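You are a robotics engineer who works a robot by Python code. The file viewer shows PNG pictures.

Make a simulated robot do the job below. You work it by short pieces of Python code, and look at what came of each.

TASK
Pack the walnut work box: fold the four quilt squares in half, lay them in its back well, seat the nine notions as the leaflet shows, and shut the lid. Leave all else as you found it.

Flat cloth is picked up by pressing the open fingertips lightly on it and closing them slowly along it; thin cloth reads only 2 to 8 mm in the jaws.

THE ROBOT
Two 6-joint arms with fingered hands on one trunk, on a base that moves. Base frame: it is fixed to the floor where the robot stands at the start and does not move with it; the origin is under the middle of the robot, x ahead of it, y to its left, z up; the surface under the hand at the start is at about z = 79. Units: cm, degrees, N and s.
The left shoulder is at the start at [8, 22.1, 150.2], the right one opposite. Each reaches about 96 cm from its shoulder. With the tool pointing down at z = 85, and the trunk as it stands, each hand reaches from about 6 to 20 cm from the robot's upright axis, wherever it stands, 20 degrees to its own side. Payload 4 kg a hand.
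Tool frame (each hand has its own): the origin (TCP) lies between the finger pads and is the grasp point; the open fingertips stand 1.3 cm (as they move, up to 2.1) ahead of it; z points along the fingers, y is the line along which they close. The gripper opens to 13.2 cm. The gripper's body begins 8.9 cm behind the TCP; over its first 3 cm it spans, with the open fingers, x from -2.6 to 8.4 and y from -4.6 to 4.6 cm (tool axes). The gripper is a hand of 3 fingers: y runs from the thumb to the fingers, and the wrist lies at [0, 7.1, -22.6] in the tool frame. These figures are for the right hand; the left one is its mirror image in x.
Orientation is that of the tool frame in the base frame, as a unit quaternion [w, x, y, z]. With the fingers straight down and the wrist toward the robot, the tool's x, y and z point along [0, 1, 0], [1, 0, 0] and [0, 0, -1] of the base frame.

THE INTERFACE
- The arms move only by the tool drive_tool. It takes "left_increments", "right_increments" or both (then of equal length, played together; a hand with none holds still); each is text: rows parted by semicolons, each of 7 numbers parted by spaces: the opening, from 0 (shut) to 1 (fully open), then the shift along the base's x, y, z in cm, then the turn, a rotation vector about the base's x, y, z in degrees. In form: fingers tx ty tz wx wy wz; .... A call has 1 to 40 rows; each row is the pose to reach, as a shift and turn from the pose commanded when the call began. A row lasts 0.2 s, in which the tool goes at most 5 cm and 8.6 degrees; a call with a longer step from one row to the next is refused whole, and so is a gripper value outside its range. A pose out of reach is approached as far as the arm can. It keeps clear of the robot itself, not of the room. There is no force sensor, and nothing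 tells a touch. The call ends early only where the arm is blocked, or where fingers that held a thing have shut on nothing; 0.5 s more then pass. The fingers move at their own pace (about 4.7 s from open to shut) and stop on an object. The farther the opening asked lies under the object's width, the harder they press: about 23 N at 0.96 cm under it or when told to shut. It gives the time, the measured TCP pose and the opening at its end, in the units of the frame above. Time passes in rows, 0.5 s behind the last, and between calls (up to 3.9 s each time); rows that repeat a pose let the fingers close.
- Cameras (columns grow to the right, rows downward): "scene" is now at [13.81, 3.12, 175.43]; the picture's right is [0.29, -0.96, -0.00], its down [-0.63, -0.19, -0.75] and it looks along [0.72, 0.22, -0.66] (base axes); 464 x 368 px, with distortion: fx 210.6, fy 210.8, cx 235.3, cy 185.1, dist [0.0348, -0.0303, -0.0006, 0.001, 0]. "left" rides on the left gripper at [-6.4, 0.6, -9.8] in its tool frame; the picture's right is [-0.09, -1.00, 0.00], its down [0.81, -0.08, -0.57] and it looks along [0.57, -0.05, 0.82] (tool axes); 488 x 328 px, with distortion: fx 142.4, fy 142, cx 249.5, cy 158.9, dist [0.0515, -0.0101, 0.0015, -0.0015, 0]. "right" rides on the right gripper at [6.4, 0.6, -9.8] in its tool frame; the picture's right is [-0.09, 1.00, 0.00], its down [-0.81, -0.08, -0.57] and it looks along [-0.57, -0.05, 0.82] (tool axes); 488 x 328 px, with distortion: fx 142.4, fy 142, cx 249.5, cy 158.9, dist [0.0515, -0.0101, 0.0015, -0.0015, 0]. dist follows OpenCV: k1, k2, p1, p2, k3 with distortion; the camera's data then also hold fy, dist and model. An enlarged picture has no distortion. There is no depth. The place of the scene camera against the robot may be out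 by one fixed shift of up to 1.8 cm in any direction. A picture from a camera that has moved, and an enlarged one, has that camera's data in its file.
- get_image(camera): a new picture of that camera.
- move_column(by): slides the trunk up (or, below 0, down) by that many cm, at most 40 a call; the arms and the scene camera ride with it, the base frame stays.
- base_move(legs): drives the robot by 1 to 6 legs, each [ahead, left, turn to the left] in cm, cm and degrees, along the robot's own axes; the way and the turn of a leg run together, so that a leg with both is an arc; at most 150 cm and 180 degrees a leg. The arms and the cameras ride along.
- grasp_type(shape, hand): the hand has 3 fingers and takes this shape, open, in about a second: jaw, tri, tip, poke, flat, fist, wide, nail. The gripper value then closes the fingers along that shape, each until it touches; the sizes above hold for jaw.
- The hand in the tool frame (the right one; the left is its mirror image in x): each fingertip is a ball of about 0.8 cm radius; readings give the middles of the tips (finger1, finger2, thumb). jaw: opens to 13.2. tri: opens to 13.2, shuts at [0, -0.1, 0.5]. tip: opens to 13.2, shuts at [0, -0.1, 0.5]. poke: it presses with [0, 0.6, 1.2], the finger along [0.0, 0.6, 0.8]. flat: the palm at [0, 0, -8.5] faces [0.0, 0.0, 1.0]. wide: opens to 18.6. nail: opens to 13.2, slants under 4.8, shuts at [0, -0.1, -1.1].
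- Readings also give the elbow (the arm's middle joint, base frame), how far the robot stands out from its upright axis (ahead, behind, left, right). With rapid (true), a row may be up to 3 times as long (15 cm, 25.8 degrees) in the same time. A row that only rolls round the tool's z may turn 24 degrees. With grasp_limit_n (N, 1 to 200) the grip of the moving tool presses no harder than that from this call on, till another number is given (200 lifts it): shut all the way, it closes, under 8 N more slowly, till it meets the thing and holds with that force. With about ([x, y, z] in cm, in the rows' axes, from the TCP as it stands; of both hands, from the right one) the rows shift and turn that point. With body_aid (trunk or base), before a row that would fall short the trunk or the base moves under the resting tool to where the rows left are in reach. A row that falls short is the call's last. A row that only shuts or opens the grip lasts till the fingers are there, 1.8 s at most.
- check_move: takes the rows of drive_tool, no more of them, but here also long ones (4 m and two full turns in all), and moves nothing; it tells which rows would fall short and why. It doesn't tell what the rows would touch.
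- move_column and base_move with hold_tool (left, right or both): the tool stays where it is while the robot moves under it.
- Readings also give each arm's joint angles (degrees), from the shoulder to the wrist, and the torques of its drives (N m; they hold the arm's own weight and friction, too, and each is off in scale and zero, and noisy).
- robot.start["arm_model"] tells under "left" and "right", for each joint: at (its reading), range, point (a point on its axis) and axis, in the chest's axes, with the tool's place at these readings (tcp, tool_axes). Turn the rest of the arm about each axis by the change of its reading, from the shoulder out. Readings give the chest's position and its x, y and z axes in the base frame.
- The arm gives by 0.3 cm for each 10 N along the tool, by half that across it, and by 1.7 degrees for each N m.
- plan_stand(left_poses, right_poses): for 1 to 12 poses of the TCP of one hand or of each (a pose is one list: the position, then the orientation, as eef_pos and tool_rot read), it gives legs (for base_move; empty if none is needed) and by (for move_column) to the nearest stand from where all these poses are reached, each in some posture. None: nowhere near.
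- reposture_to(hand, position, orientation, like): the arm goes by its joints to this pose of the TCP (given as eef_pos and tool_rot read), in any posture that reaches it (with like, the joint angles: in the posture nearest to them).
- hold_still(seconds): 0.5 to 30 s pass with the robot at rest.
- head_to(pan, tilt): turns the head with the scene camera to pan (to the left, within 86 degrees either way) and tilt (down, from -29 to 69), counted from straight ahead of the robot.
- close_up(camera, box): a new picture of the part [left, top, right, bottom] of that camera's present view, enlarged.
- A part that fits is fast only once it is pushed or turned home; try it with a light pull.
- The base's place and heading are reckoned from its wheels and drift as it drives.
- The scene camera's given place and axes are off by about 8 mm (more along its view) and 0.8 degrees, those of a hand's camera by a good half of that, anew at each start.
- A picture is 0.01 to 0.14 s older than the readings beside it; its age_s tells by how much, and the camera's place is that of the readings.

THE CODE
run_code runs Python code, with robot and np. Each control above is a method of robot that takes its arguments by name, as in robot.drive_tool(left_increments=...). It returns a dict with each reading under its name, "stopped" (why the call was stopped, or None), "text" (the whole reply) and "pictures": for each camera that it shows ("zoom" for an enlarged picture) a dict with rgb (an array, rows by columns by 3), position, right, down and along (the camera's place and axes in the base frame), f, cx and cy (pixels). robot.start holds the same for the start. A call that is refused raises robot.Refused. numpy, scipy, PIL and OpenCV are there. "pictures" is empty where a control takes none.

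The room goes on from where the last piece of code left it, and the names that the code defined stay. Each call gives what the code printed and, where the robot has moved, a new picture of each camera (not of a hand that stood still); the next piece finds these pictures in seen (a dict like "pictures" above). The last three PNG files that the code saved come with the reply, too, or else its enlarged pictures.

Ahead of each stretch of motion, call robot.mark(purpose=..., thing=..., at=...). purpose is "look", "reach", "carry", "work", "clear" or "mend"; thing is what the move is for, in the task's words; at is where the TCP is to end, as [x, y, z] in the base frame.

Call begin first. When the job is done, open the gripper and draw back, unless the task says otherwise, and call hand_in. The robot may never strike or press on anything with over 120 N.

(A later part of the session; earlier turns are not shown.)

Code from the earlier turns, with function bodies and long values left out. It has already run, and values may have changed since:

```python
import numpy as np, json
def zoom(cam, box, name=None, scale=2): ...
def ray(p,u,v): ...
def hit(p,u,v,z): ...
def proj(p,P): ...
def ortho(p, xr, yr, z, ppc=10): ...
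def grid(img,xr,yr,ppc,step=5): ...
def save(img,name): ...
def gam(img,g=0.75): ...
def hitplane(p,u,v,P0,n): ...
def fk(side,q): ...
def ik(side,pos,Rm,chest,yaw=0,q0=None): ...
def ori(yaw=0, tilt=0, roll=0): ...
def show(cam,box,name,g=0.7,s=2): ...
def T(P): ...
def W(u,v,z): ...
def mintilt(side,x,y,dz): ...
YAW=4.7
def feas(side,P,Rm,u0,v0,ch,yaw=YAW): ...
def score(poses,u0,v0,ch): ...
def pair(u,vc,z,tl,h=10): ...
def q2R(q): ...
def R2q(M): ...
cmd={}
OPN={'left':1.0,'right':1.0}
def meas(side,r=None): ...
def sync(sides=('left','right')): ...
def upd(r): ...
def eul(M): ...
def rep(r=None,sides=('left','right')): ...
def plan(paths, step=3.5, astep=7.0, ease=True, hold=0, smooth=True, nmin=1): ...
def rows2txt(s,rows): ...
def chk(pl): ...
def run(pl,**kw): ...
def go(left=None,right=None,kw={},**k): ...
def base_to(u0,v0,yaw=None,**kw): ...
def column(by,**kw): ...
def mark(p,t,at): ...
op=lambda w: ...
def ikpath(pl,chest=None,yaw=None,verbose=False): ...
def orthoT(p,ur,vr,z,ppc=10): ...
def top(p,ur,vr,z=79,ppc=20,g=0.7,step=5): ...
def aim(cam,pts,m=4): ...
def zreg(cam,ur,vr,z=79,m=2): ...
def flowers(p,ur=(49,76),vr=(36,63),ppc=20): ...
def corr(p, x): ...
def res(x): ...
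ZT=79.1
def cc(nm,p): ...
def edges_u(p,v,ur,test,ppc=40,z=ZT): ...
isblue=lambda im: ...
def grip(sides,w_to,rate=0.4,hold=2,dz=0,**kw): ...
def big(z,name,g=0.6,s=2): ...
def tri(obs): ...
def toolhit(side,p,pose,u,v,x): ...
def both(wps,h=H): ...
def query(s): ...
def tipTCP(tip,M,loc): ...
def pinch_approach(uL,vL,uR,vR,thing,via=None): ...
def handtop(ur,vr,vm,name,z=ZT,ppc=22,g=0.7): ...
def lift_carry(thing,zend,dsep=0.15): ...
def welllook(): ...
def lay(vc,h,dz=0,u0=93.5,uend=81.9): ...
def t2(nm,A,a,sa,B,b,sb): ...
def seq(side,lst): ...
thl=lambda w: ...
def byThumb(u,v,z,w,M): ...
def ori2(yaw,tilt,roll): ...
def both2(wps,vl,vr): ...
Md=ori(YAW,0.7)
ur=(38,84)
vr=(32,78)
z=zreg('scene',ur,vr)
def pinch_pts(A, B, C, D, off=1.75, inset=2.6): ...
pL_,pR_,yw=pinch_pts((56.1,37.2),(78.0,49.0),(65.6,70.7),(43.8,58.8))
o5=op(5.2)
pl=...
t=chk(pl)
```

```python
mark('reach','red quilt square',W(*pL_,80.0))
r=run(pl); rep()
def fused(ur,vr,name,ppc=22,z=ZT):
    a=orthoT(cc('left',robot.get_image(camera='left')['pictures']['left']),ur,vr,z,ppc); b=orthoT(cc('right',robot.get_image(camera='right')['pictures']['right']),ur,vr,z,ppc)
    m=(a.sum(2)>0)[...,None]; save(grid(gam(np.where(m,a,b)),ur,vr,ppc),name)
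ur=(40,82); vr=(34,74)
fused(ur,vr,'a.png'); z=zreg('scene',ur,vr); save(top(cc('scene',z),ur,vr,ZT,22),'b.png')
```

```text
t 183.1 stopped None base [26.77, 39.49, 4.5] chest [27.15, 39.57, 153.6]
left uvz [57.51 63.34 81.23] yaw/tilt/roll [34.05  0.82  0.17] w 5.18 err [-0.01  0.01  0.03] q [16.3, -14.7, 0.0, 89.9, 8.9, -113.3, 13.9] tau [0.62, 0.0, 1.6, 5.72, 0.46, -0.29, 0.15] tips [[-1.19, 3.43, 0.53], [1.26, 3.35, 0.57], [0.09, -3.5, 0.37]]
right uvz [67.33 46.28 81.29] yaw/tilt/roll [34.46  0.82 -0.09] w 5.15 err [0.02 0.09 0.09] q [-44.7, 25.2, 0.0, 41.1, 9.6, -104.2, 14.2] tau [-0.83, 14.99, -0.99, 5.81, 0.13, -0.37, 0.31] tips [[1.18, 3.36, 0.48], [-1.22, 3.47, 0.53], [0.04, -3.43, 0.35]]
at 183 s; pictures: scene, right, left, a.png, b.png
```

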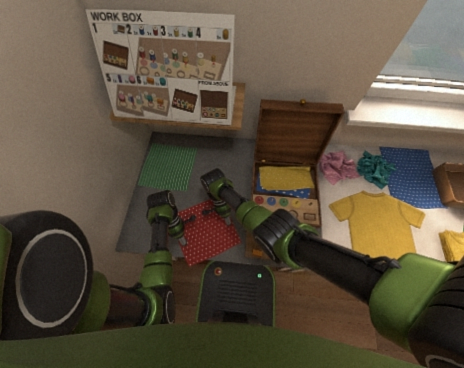

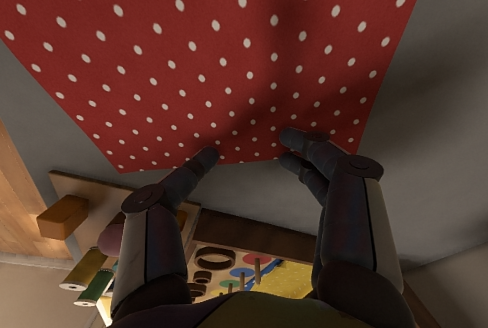

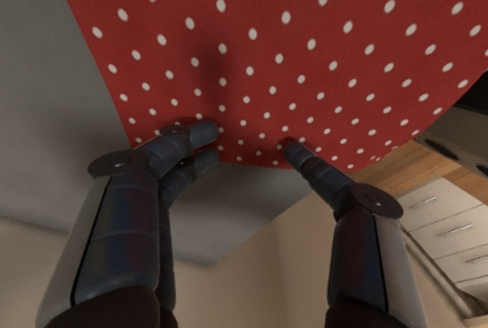

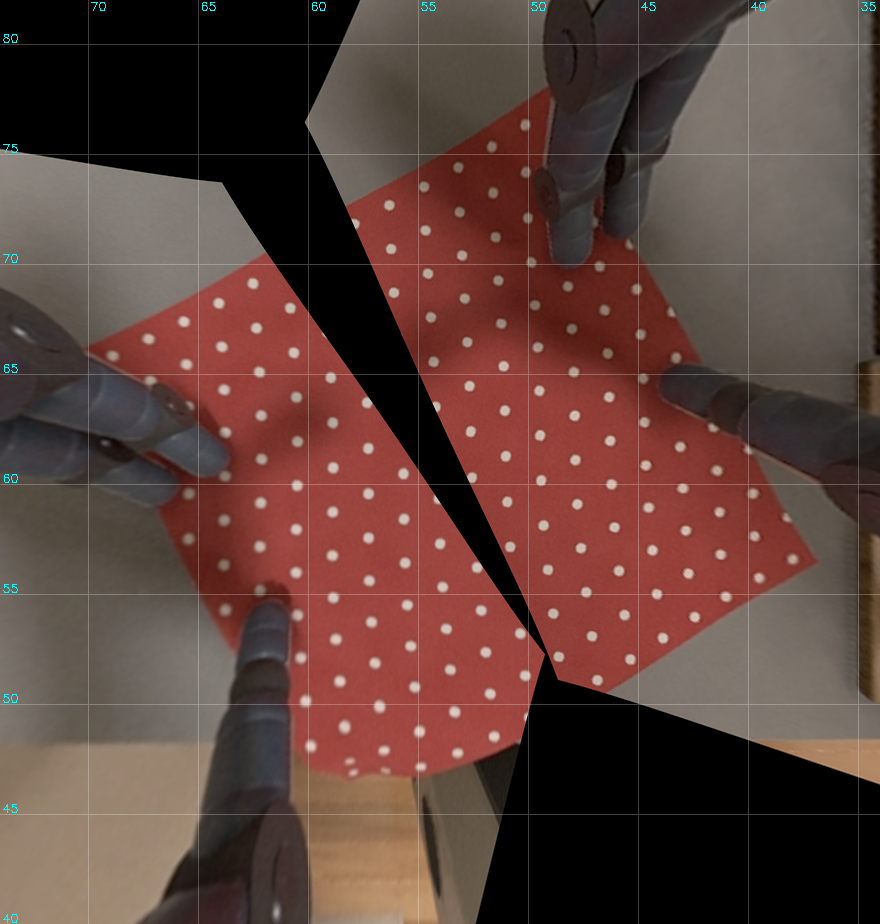

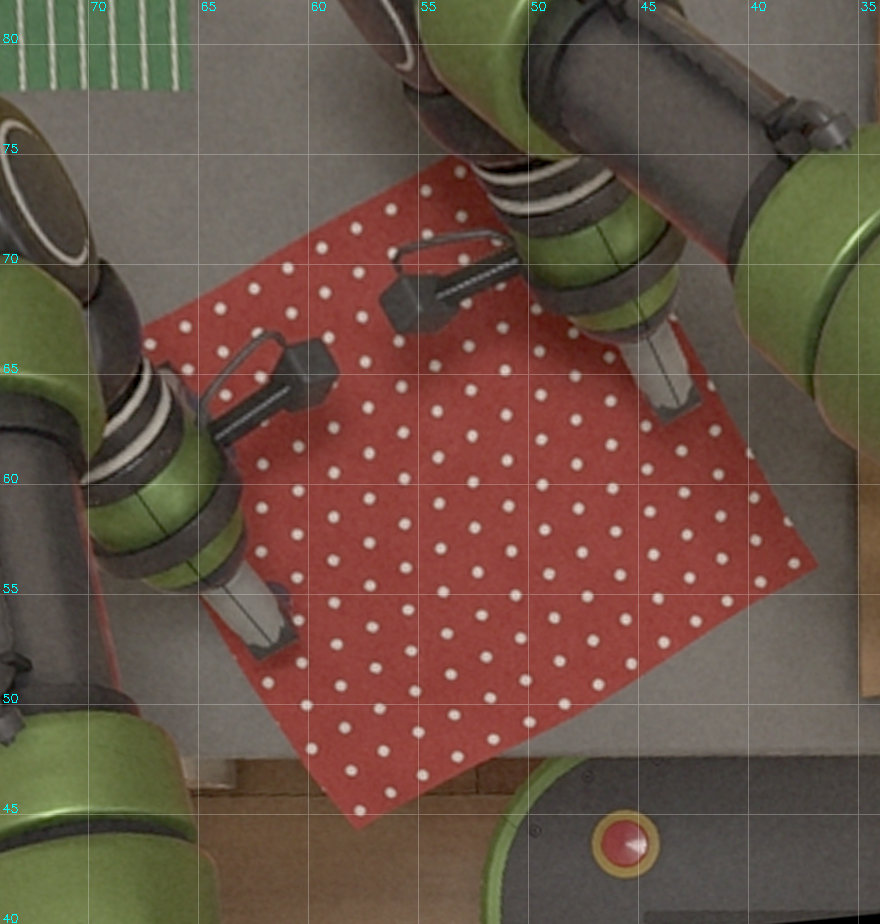

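```python
def press_close(thing,zl=80.0,zr=79.97):
    mark('work',thing+' (fold in half)',cmd['left'][0])
    pL,pR=cmd['left'][0].copy(),cmd['right'][0].copy(); pL[2]=zl; pR[2]=zr
    r=go(left=[(pL,None,None)],right=[(pR,None,None)],step=0.5); rep()
    if r['stopped']: return r
    tg=dict(cmd)
    for k in range(3):
        r=grip(['left','right'],0,rate=0.4,hold=1)
        if not r['stopped']: break
        # a false stop: go on from where the fingers stand, at the same press
        for s_ in tg: OPN[s_]=op(r[s_+'_width'])
        print('resume',[r[s_+'_width'] for s_ in tg]); break
    rep(); return r
r=press_close('red quilt square')
fused(ur,vr,'a.png'); z=zreg('scene',ur,vr); save(top(cc('scene',z),ur,vr,ZT,22),'b.png')
```

```text
t 184.4 stopped None base [26.76, 39.49, 4.6] chest [26.96, 39.48, 153.63]
left uvz [57.48 63.35 80.48] yaw/tilt/roll [34.05  0.46  0.11] w 5.22 err [-0.04  0.02  0.48] q [16.3, -13.8, 0.0, 87.6, 8.8, -112.3, 13.6] tau [0.73, -0.47, 1.47, 2.62, 0.8, 0.75, -0.1] tips [[-1.19, 3.43, 0.53], [1.26, 3.35, 0.57], [0.07, -3.5, 0.44]]
right uvz [67.4  46.26 80.42] yaw/tilt/roll [34.46  0.57 -0.09] w 5.25 err [0.09 0.08 0.45] q [-44.5, 27.6, 0.0, 35.0, 9.4, -100.9, 13.5] tau [-1.19, 11.54, -0.32, 3.44, 0.12, 0.64, 0.04] tips [[1.18, 3.36, 0.48], [-1.22, 3.47, 0.53], [0.0, -3.66, 0.38]]
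t 188.5 stopped None base [26.77, 39.5, 4.5] chest [27.15, 39.58, 153.6]
left uvz [57.65 63.38 80.22] yaw/tilt/roll [34.05  0.87  0.07] w 0.86 err [0.12 0.06 0.22] q [16.2, -13.9, 0.0, 87.4, 8.8, -111.7, 13.6] tau [1.1, -1.58, 1.63, 3.31, 0.27, -0.68, 0.19] tips [[-1.2, 0.61, 0.23], [1.28, 0.76, 0.33], [-0.01, -0.51, 0.0]]
right uvz [67.57 46.45 80.25] yaw/tilt/roll [34.46  1.08 -0.08] w 0.64 err [0.25 0.28 0.28] q [-44.6, 27.4, 0.0, 35.3, 9.4, -100.4, 13.5] tau [-0.34, 10.88, -0.01, 2.93, -0.06, -0.72, 0.22] tips [[1.27, 0.52, 0.27], [-1.14, 0.78, 0.25], [0.05, -0.07, -0.2]]
at 189 s; pictures: scene, right, left, a.png, b.png
```

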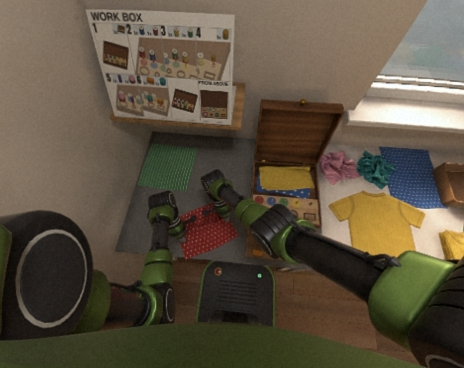

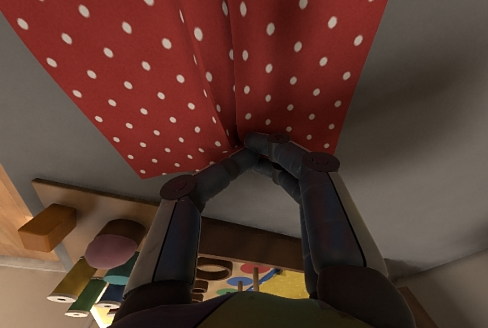

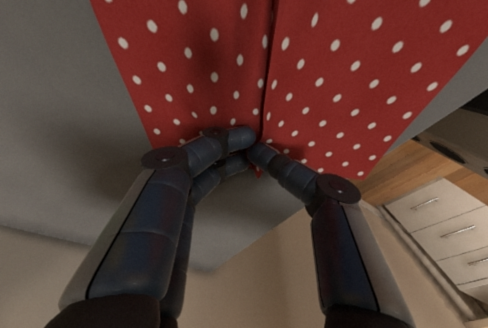

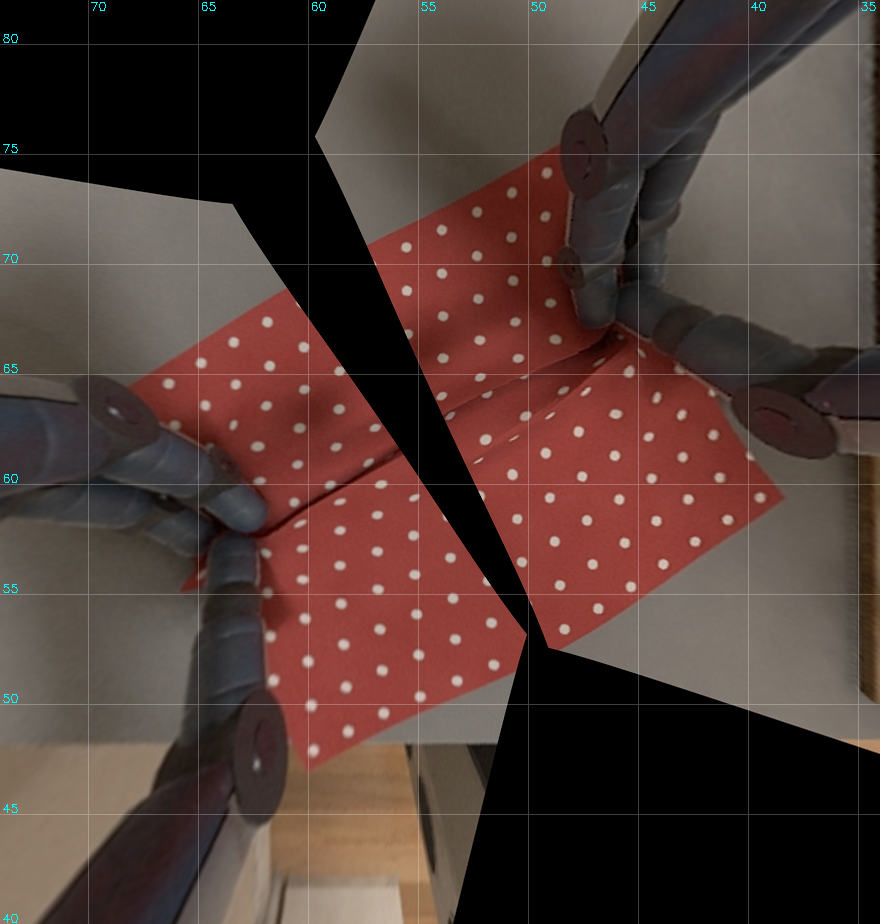

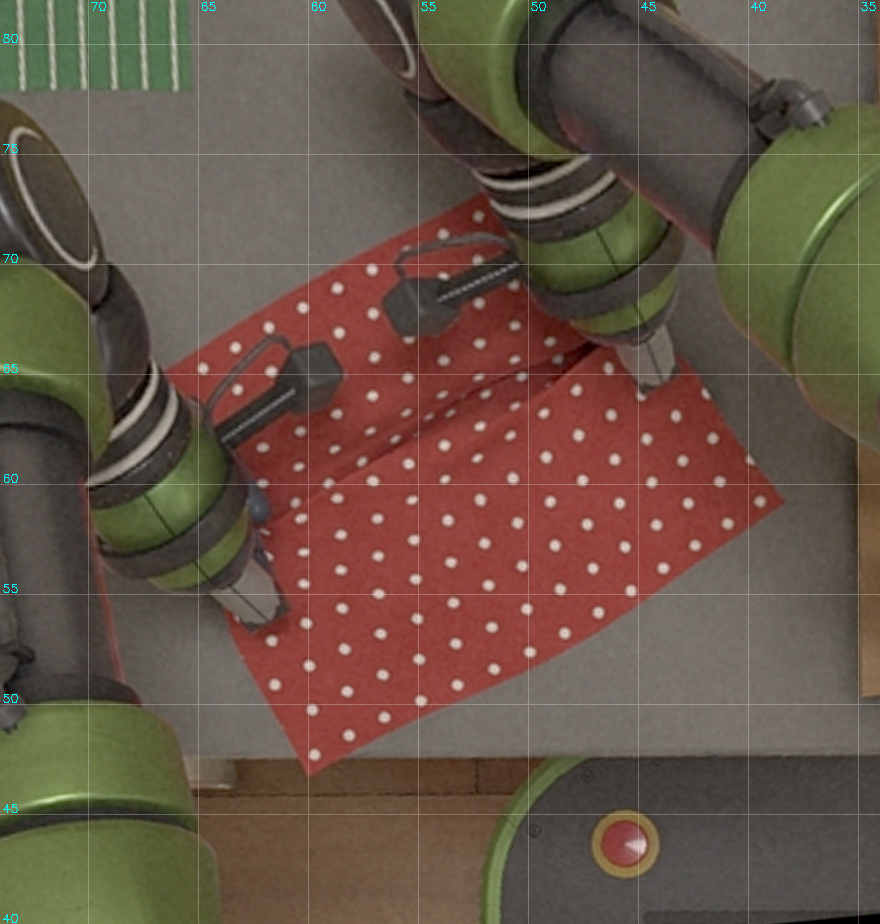

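```python
def pairpose(u,v,z,t,yaw,h):
    a=np.radians(yaw-YAW); d=np.array([-np.sin(a),np.cos(a)])*h
    return (W(u+d[0],v+d[1],z),ori(yaw,t),None),(W(u-d[0],v-d[1],z),ori(yaw,t),None)
def lift_carry2(thing,zend,yw,dsep=0.15,zc=98.5,vc=18.8,uend=92.9):
    pl_,pr_=T(cmd['left'][0]),T(cmd['right'][0]); h=np.linalg.norm(pl_[:2]-pr_[:2])/2+dsep; c=(pl_+pr_)/2; dy=yw-YAW
    wps=[(c[0],c[1],83,6,yw),(c[0]+1.5,c[1]-1,90,21,YAW+dy*0.85),(c[0]+8,c[1]-6,zc-0.5,34,YAW+dy*0.45),(82,32,zc+0.3,36,YAW),(88,vc+1.8,zc,35,YAW),(uend-0.6,vc,zend+2.3,33,YAW),(uend,vc,zend,32,YAW)]
    pp=[pairpose(*w,h) for w in wps]; P={'left':[p[0] for p in pp],'right':[p[1] for p in pp]}
    mark('carry',thing,P['left'][-1][0])
    return plan(P,step=[1.2,2,2.7,3.5,3.5,2.2,1.3],astep=5.5),h
pl,H=lift_carry2('red quilt square',95.0,yw); print(H,np.max([np.linalg.norm(a[0]-b[0]) for a,b in zip(pl['left'],pl['right'])]))
_=ikpath(pl); t=chk(pl); print(len(pl['left']),t)
if 'fall short' not in t:
    r=run(pl); rep(); ZZ=welllook()
```

```text
10.017164953974277 20.121495153457122
left maxerr 0.00 rows bad [] pitch -111.2 -91.8 elbow min 51.1 last [-31.64  33.73   0.    51.07   4.34 -91.8   31.71]
right maxerr 0.00 rows bad [] pitch -111.4 -100.8 elbow min 36.9 last [   7.1    17.97    0.     75.94   -1.08 -102.06   -7.45]
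26 every row is in reach
left fingertips at the last pose, as now bent (base frame): [[90.9, 35.2, 95.2], [91.0, 37.6, 95.2], [89.8, 36.3, 94.8]]
right fingertips at the last pose, as now bent (base frame): [[92.4, 17.6, 95.1], [92.8, 15.2, 95.3], [91.7, 16.4, 95.2]]
t 195.0 stopped None base [26.77, 39.49, 4.5] chest [27.39, 39.29, 153.6]
left uvz [92.84 28.81 95.  ] yaw/tilt/roll [ 4.92 32.21  0.1 ] w 0.77 err [-0.06 -0.01  0.  ] q [-32.1, 32.2, 0.0, 54.3, 4.1, -93.0, 32.3] tau [1.98, 14.58, 1.59, 6.48, 0.1, -0.03, 0.1] tips [[-1.16, 0.55, 0.33], [1.27, 0.71, 0.3], [-0.01, -0.51, 0.0]]
right uvz [92.97  8.78 95.07] yaw/tilt/roll [ 4.44 32.38 -0.11] w 0.0 err [0.07 0.   0.07] q [7.1, 16.7, 0.0, 78.6, -1.1, -102.6, -7.1] tau [-1.21, 14.58, -0.67, 8.23, -0.14, 0.13, 0.27] tips [[1.24, 0.23, 0.36], [-1.16, 0.5, 0.18], [-0.04, 0.14, -0.08]]
at 195 s; pictures: scene, right, left, a.png, b.png, c.png
```

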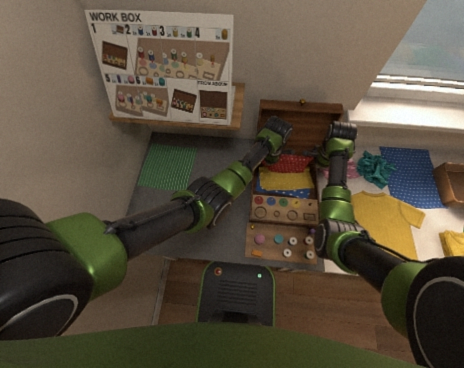

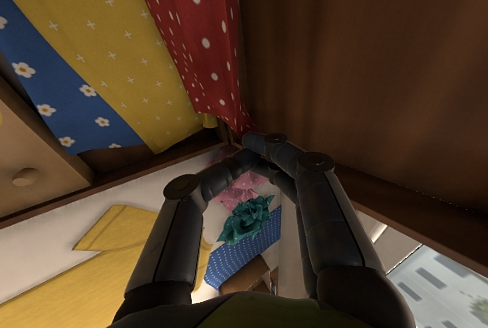

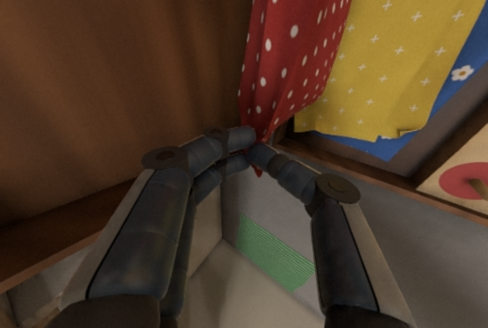

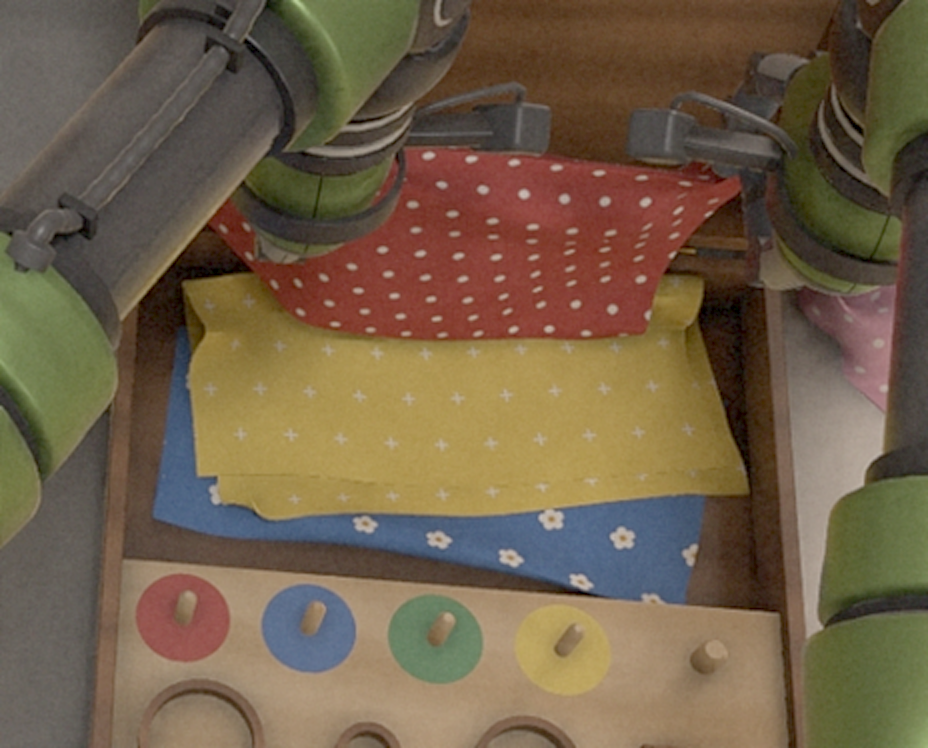

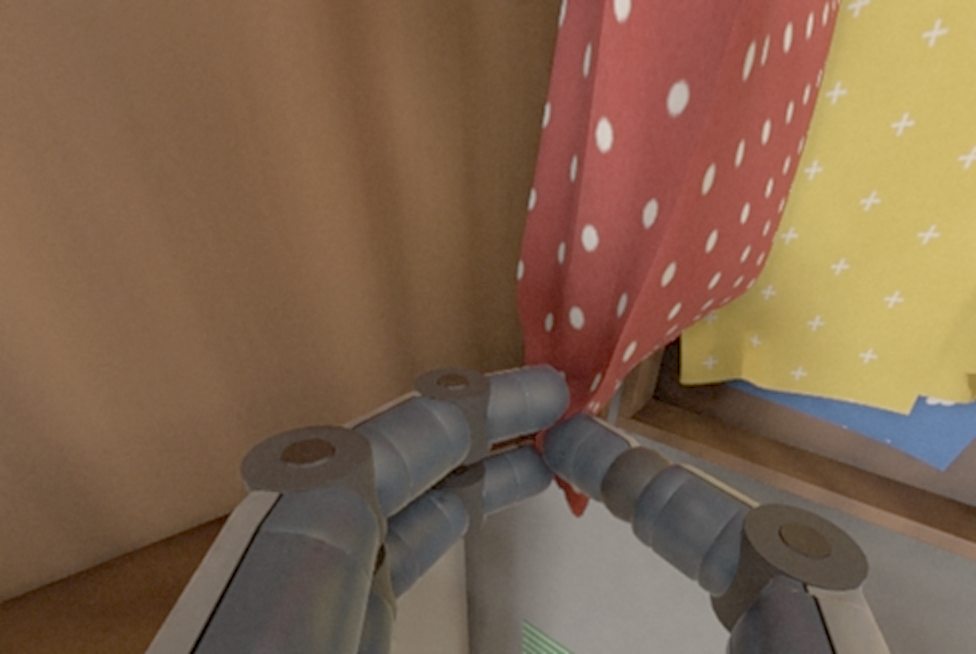

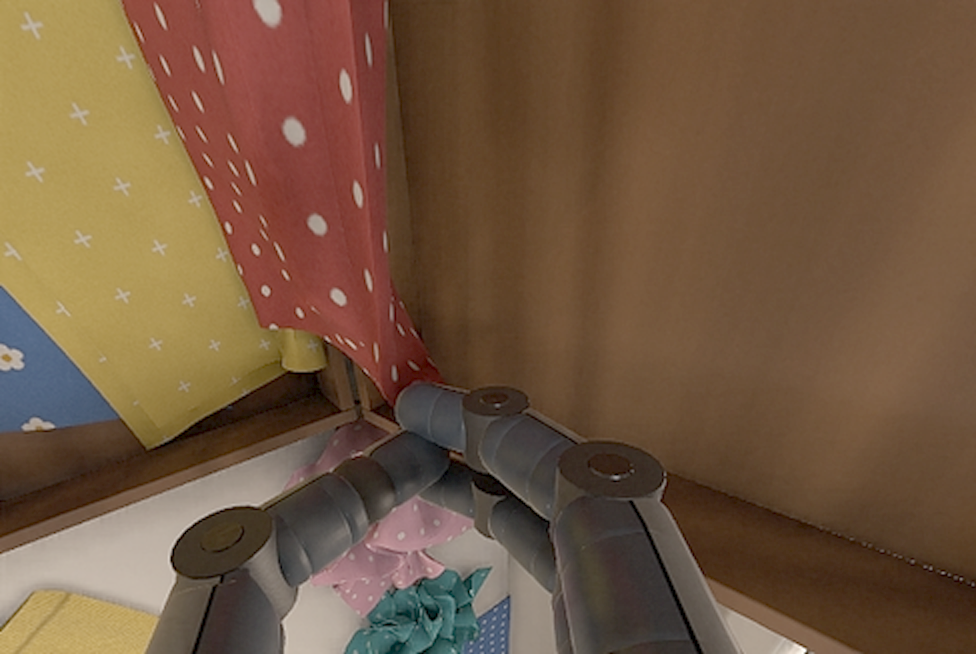

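```python
zs_,zL,zR=ZZ
t2('near corner R',zs_,(646,333),2,zR,(260,326),2)
t2('dot',zs_,(612,309),2,zR,(265,291),2)
t2('yellow crest R',zs_,(703,280),2,zR,(324,370),2)
t2('yellow crest L',zs_,(185,283),2,zL,(681,385),2)
t2('yellow corner R',zs_,(749,495),2,zR,(148,450),2)
for zz in (81,82,83,84): print(zz,T(hit(zs_,450/2,338/2,zz)),T(hit(zL,840/2,0,zz)),T(hit(zR,118/2,0,zz)),'|',T(hit(zs_,300/2,320/2,zz)),T(hit(zL,755/2,282/2,zz)))
show('right',[190,80,290,170],'a.png',0.5,2);
```

```text
near corner R [92.27  9.25 81.9 ] 0.09
dot [92.75 11.08 83.08] 0.01
yellow crest R [94.39  6.93 83.69] 0.01
yellow crest L [92.75 31.25 82.12] 0.02
yellow corner R [85.07  4.1  80.08] 0.03
81 [91.58 18.29 81.  ] [91.6  17.22 81.  ] [91.15 20.67 81.  ] | [91.86 25.52 81.  ] [91.14 26.03 81.  ]
82 [91.04 18.5  82.  ] [91.46 17.46 82.  ] [91.03 20.42 82.  ] | [91.32 25.65 82.  ] [91.01 25.87 82.  ]
83 [90.49 18.71 83.  ] [91.31 17.7  83.  ] [90.9  20.18 83.  ] | [90.77 25.78 83.  ] [90.89 25.72 83.  ]
84 [89.95 18.92 84.  ] [91.17 17.94 84.  ] [90.78 19.93 84.  ] | [90.23 25.91 84.  ] [90.77 25.56 84.  ]
at 195 s; pictures: a.png
```

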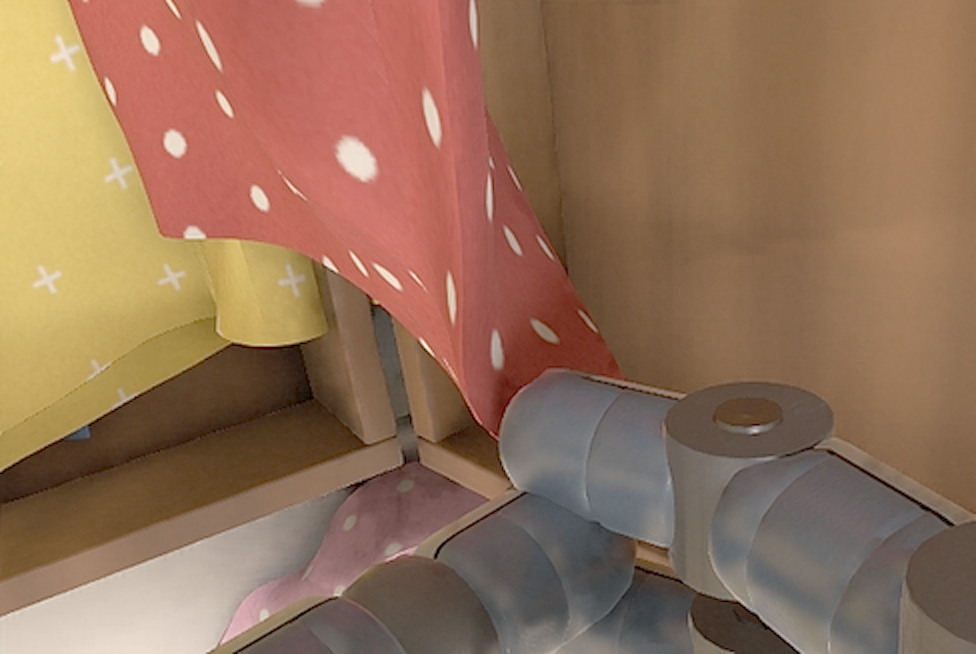

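```python
wp=[(94.2,96.0,33,29.2,8.0),(95.0,95.6,33,29.5,7.5),(94.3,94.3,32,29.6,7.4),(92,92.6,29,29.6,7.4),(88.8,90,25,29.6,7.4),(85.3,87.2,20,29.6,7.4),(82.4,85,15,29.6,7.4),(80.9,84.0,13,29.6,7.4)]
pl=plan({'left':[(W(u,vl,z),ori(YAW,t),None) for u,z,t,vl,vr in wp],'right':[(W(u,vr,z),ori(YAW,t),None) for u,z,t,vl,vr in wp]},step=[1.2,1.0,1.1,1.4,1.6,1.6,1.4,0.9])
_=ikpath(pl); t=chk(pl); print(len(pl['left']),t)
if 'fall short' not in t:
    mark('carry','red quilt square',pl['left'][-1][0])
    r=run(pl); rep(); ZZ=welllook()
```

```text
left maxerr 0.00 rows bad [] pitch -92.8 -89.8 elbow min 35.6 last [-33.18  32.08   0.    35.63  14.59 -90.92  30.61]
right maxerr 0.00 rows bad [] pitch -105.1 -100.0 elbow min 64.5 last [   9.18   13.72    0.     64.48   -4.43 -105.07   -9.5 ]
17 every row is in reach
left fingertips at the last pose, as now bent (base frame): [[78.9, 35.0, 83.9], [78.8, 37.4, 83.9], [77.7, 36.1, 84.0]]
right fingertips at the last pose, as now bent (base frame): [[80.3, 15.2, 83.7], [80.7, 12.9, 84.0], [80.1, 14.0, 84.2]]
t 199.2 stopped None base [26.77, 39.49, 4.5] chest [27.34, 39.29, 153.6]
left uvz [80.93 29.36 84.12] yaw/tilt/roll [ 4.56 13.32 -0.04] w 0.74 err [ 0.05 -0.24  0.12] q [-33.8, 31.2, 0.0, 38.2, 14.5, -91.8, 31.2] tau [4.35, 10.9, 1.55, 4.1, -1.05, -1.06, 0.78] tips [[-1.16, 0.55, 0.33], [1.27, 0.71, 0.3], [-0.01, -0.51, 0.0]]
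right uvz [80.98  7.66 84.1 ] yaw/tilt/roll [ 5.01 13.51  0.22] w 0.0 err [0.06 0.27 0.1 ] q [9.5, 12.6, 0.0, 66.9, -4.3, -105.5, -10.0] tau [3.22, 13.37, -0.71, 6.45, -1.8, 0.05, 0.87] tips [[1.24, 0.23, 0.36], [-1.14, 0.4, 0.26], [-0.06, 0.04, -0.09]]
at 199 s; pictures: scene, right, left, a.png, b.png, c.png
```

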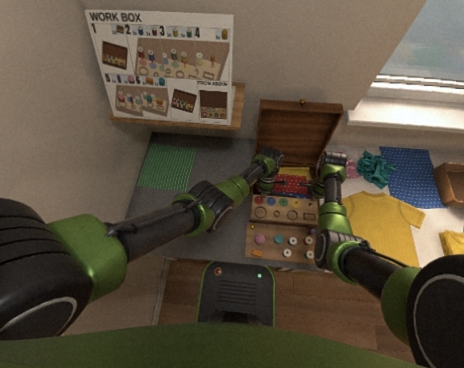

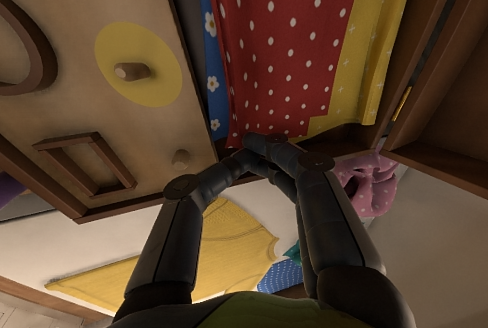

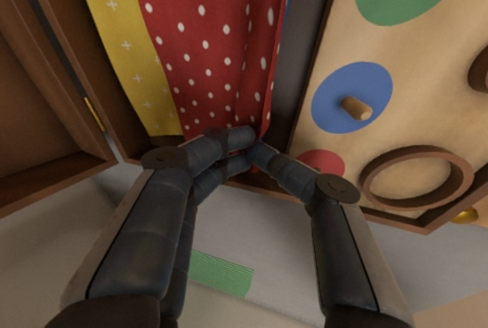

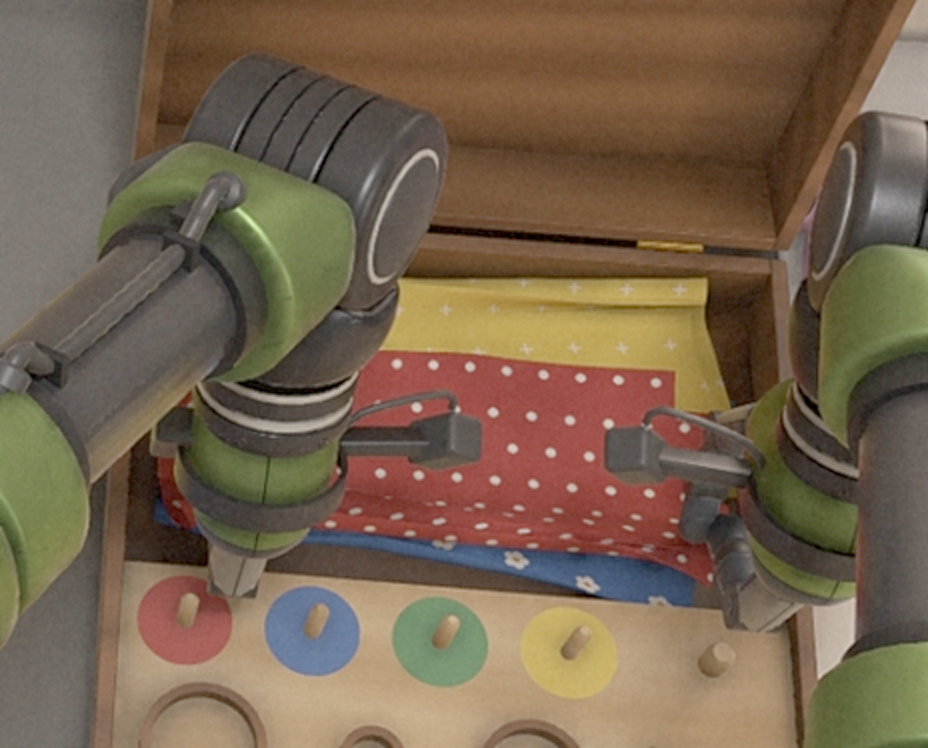

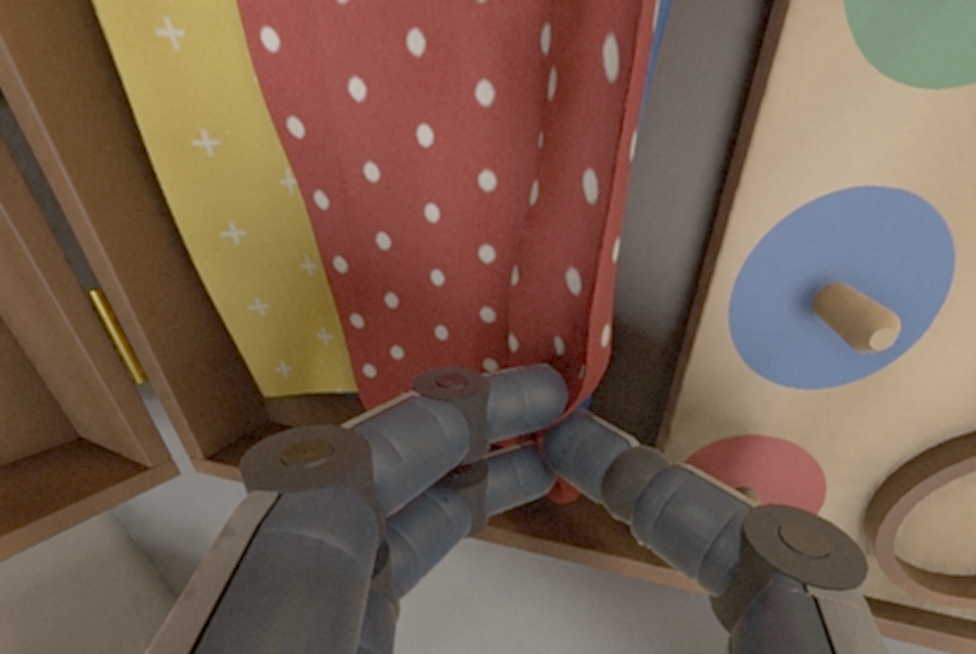

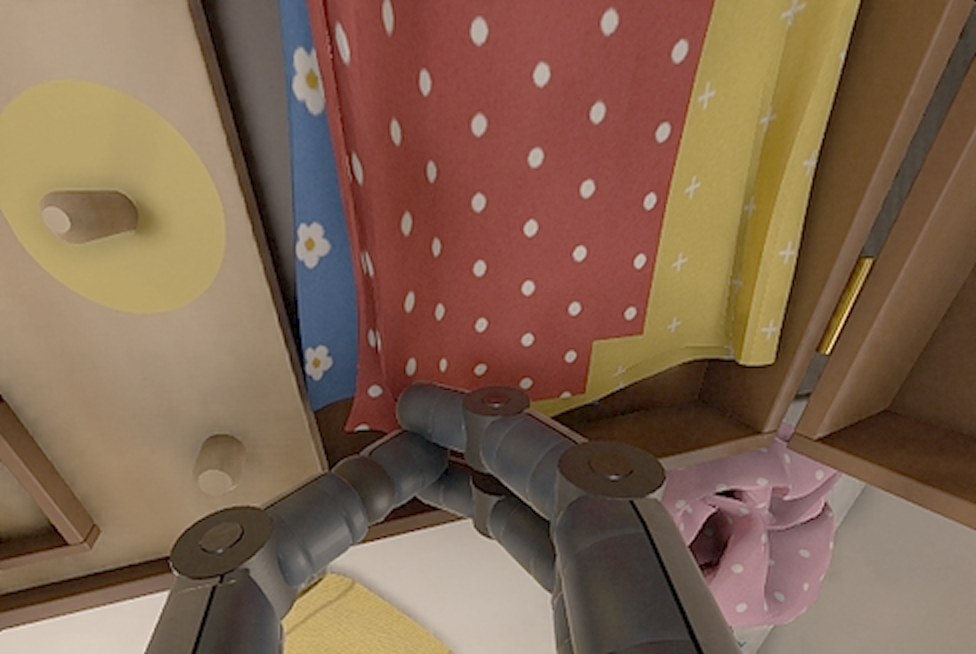

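```python
handtop((76,98),(1,36),19,'a.png',81.0,30,0.5)
show('right',[230,10,370,160],'b.png',0.45,2.2);
show('left',[120,0,280,150],'c.png',0.45,2.2);
```

```text
at 199 s; pictures: a.png, b.png, c.png
```

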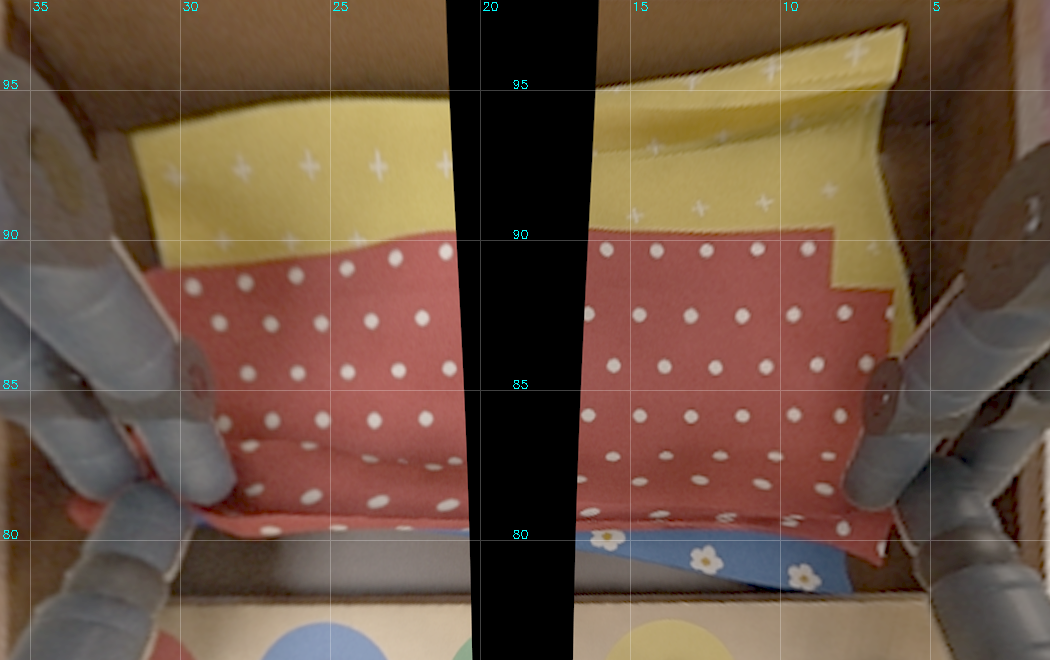

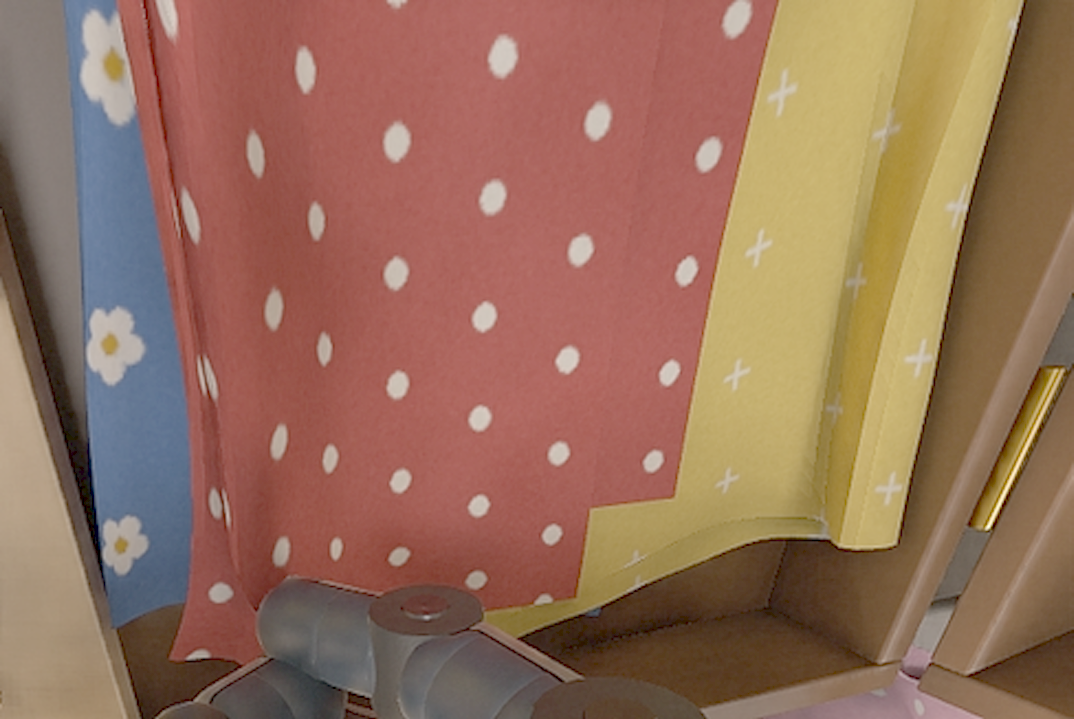

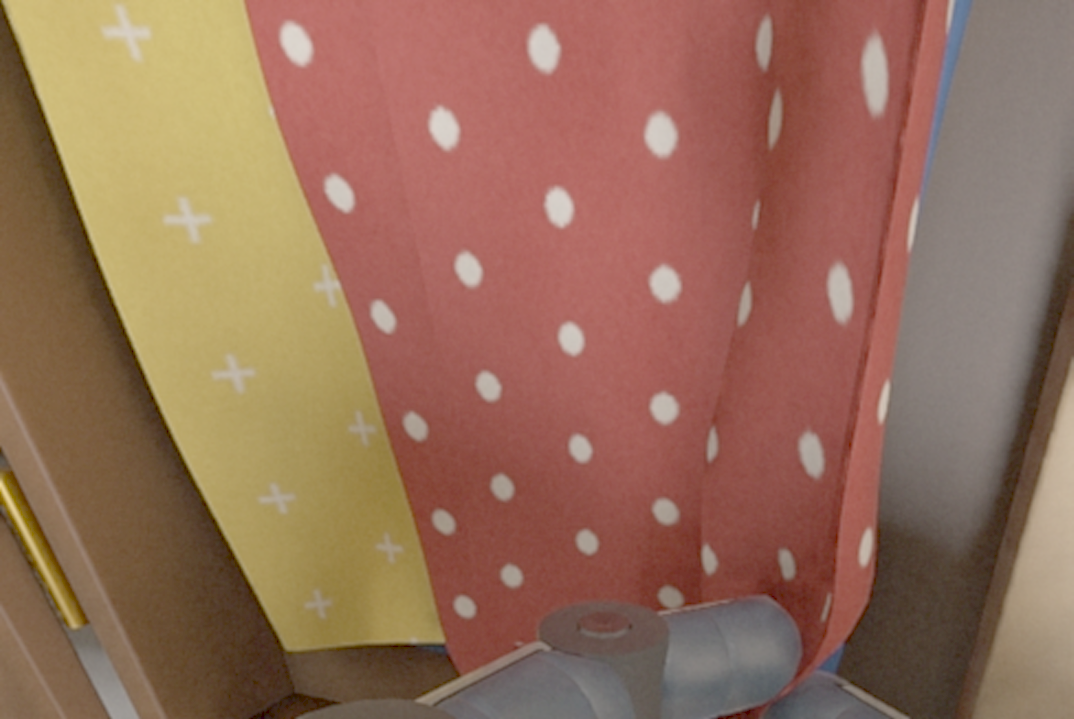

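```python
mark('clear','red quilt square',W(79,29,92))
o=op(1.7)
seqq=[(80.5,83.8,12,0,29.2,7.7),(80.1,83.6,11,0,29.0,7.8),(80.2,83.9,11,o,29,7.8),(80.3,84.3,11,o,29,7.8),(80.3,84.4,11,o,29,7.8),(80.3,84.4,11,o,29,7.8),(79.7,84.5,12,o,28.7,8.2),(79.0,84.7,13,o,28.3,8.7),(78.6,85.5,15,o,28.2,9),(78.6,87,18,o,28.3,9),(78.6,89,22,op(3),28.5,9),(78.6,91,26,op(4),28.8,9)]
pl={'left':[(W(u,vl,z),ori(YAW,t),o_) for u,z,t,o_,vl,vr in seqq],'right':[(W(u,vr,z),ori(YAW,t),o_) for u,z,t,o_,vl,vr in seqq]}
_=ikpath(pl); t=chk(pl); print(t)
if 'fall short' not in t:
    r=run(pl); rep(); handtop((76,98),(1,36),19,'a.png',81.0,30,0.5)
    zL=cc('left',show('left',[170,20,350,160],'b.png',0.45,2.2)); zR=cc('right',show('right',[150,20,330,160],'c.png',0.45,2.2))
```

```text
left maxerr 0.00 rows bad [] pitch -100.2 -89.7 elbow min 30.3 last [ -39.     15.29    0.     73.97    9.09 -100.24   39.96]
right maxerr 0.00 rows bad [] pitch -108.1 -105.6 elbow min 63.2 last [   8.65   -0.92    0.     94.17   -2.28 -107.29   -9.26]
every row is in reach
left fingertips at the last pose, as now bent (base frame): [[76.7, 34.0, 91.1], [76.6, 36.4, 91.1], [75.5, 35.1, 90.8]]
right fingertips at the last pose, as now bent (base frame): [[78.0, 16.7, 90.8], [78.2, 14.3, 91.1], [77.6, 15.4, 91.1]]
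t 202.5 stopped None base [26.77, 39.49, 4.5] chest [27.32, 39.29, 153.6]
left uvz [78.6  28.92 91.06] yaw/tilt/roll [ 4.59 25.53  0.46] w 4.0 err [-0.01  0.12  0.06] q [-39.5, 15.3, 0.0, 74.6, 8.8, -101.1, 40.2] tau [0.75, 10.11, 1.4, 6.41, 0.26, -0.05, 0.13] tips [[-1.2, 2.78, 0.49], [1.17, 2.84, 0.48], [-0.01, -2.93, 0.37]]
right uvz [78.67  9.02 91.08] yaw/tilt/roll [ 4.76 26.01  0.07] w 3.9 err [0.07 0.03 0.08] q [9.2, -1.4, 0.0, 95.4, -2.2, -107.7, -9.6] tau [-1.65, 8.24, -0.93, 7.53, -0.05, -0.03, 0.11] tips [[1.18, 2.74, 0.5], [-1.16, 2.86, 0.48], [0.05, -2.94, 0.44]]
at 202 s; pictures: scene, right, left, a.png, b.png, c.png
```

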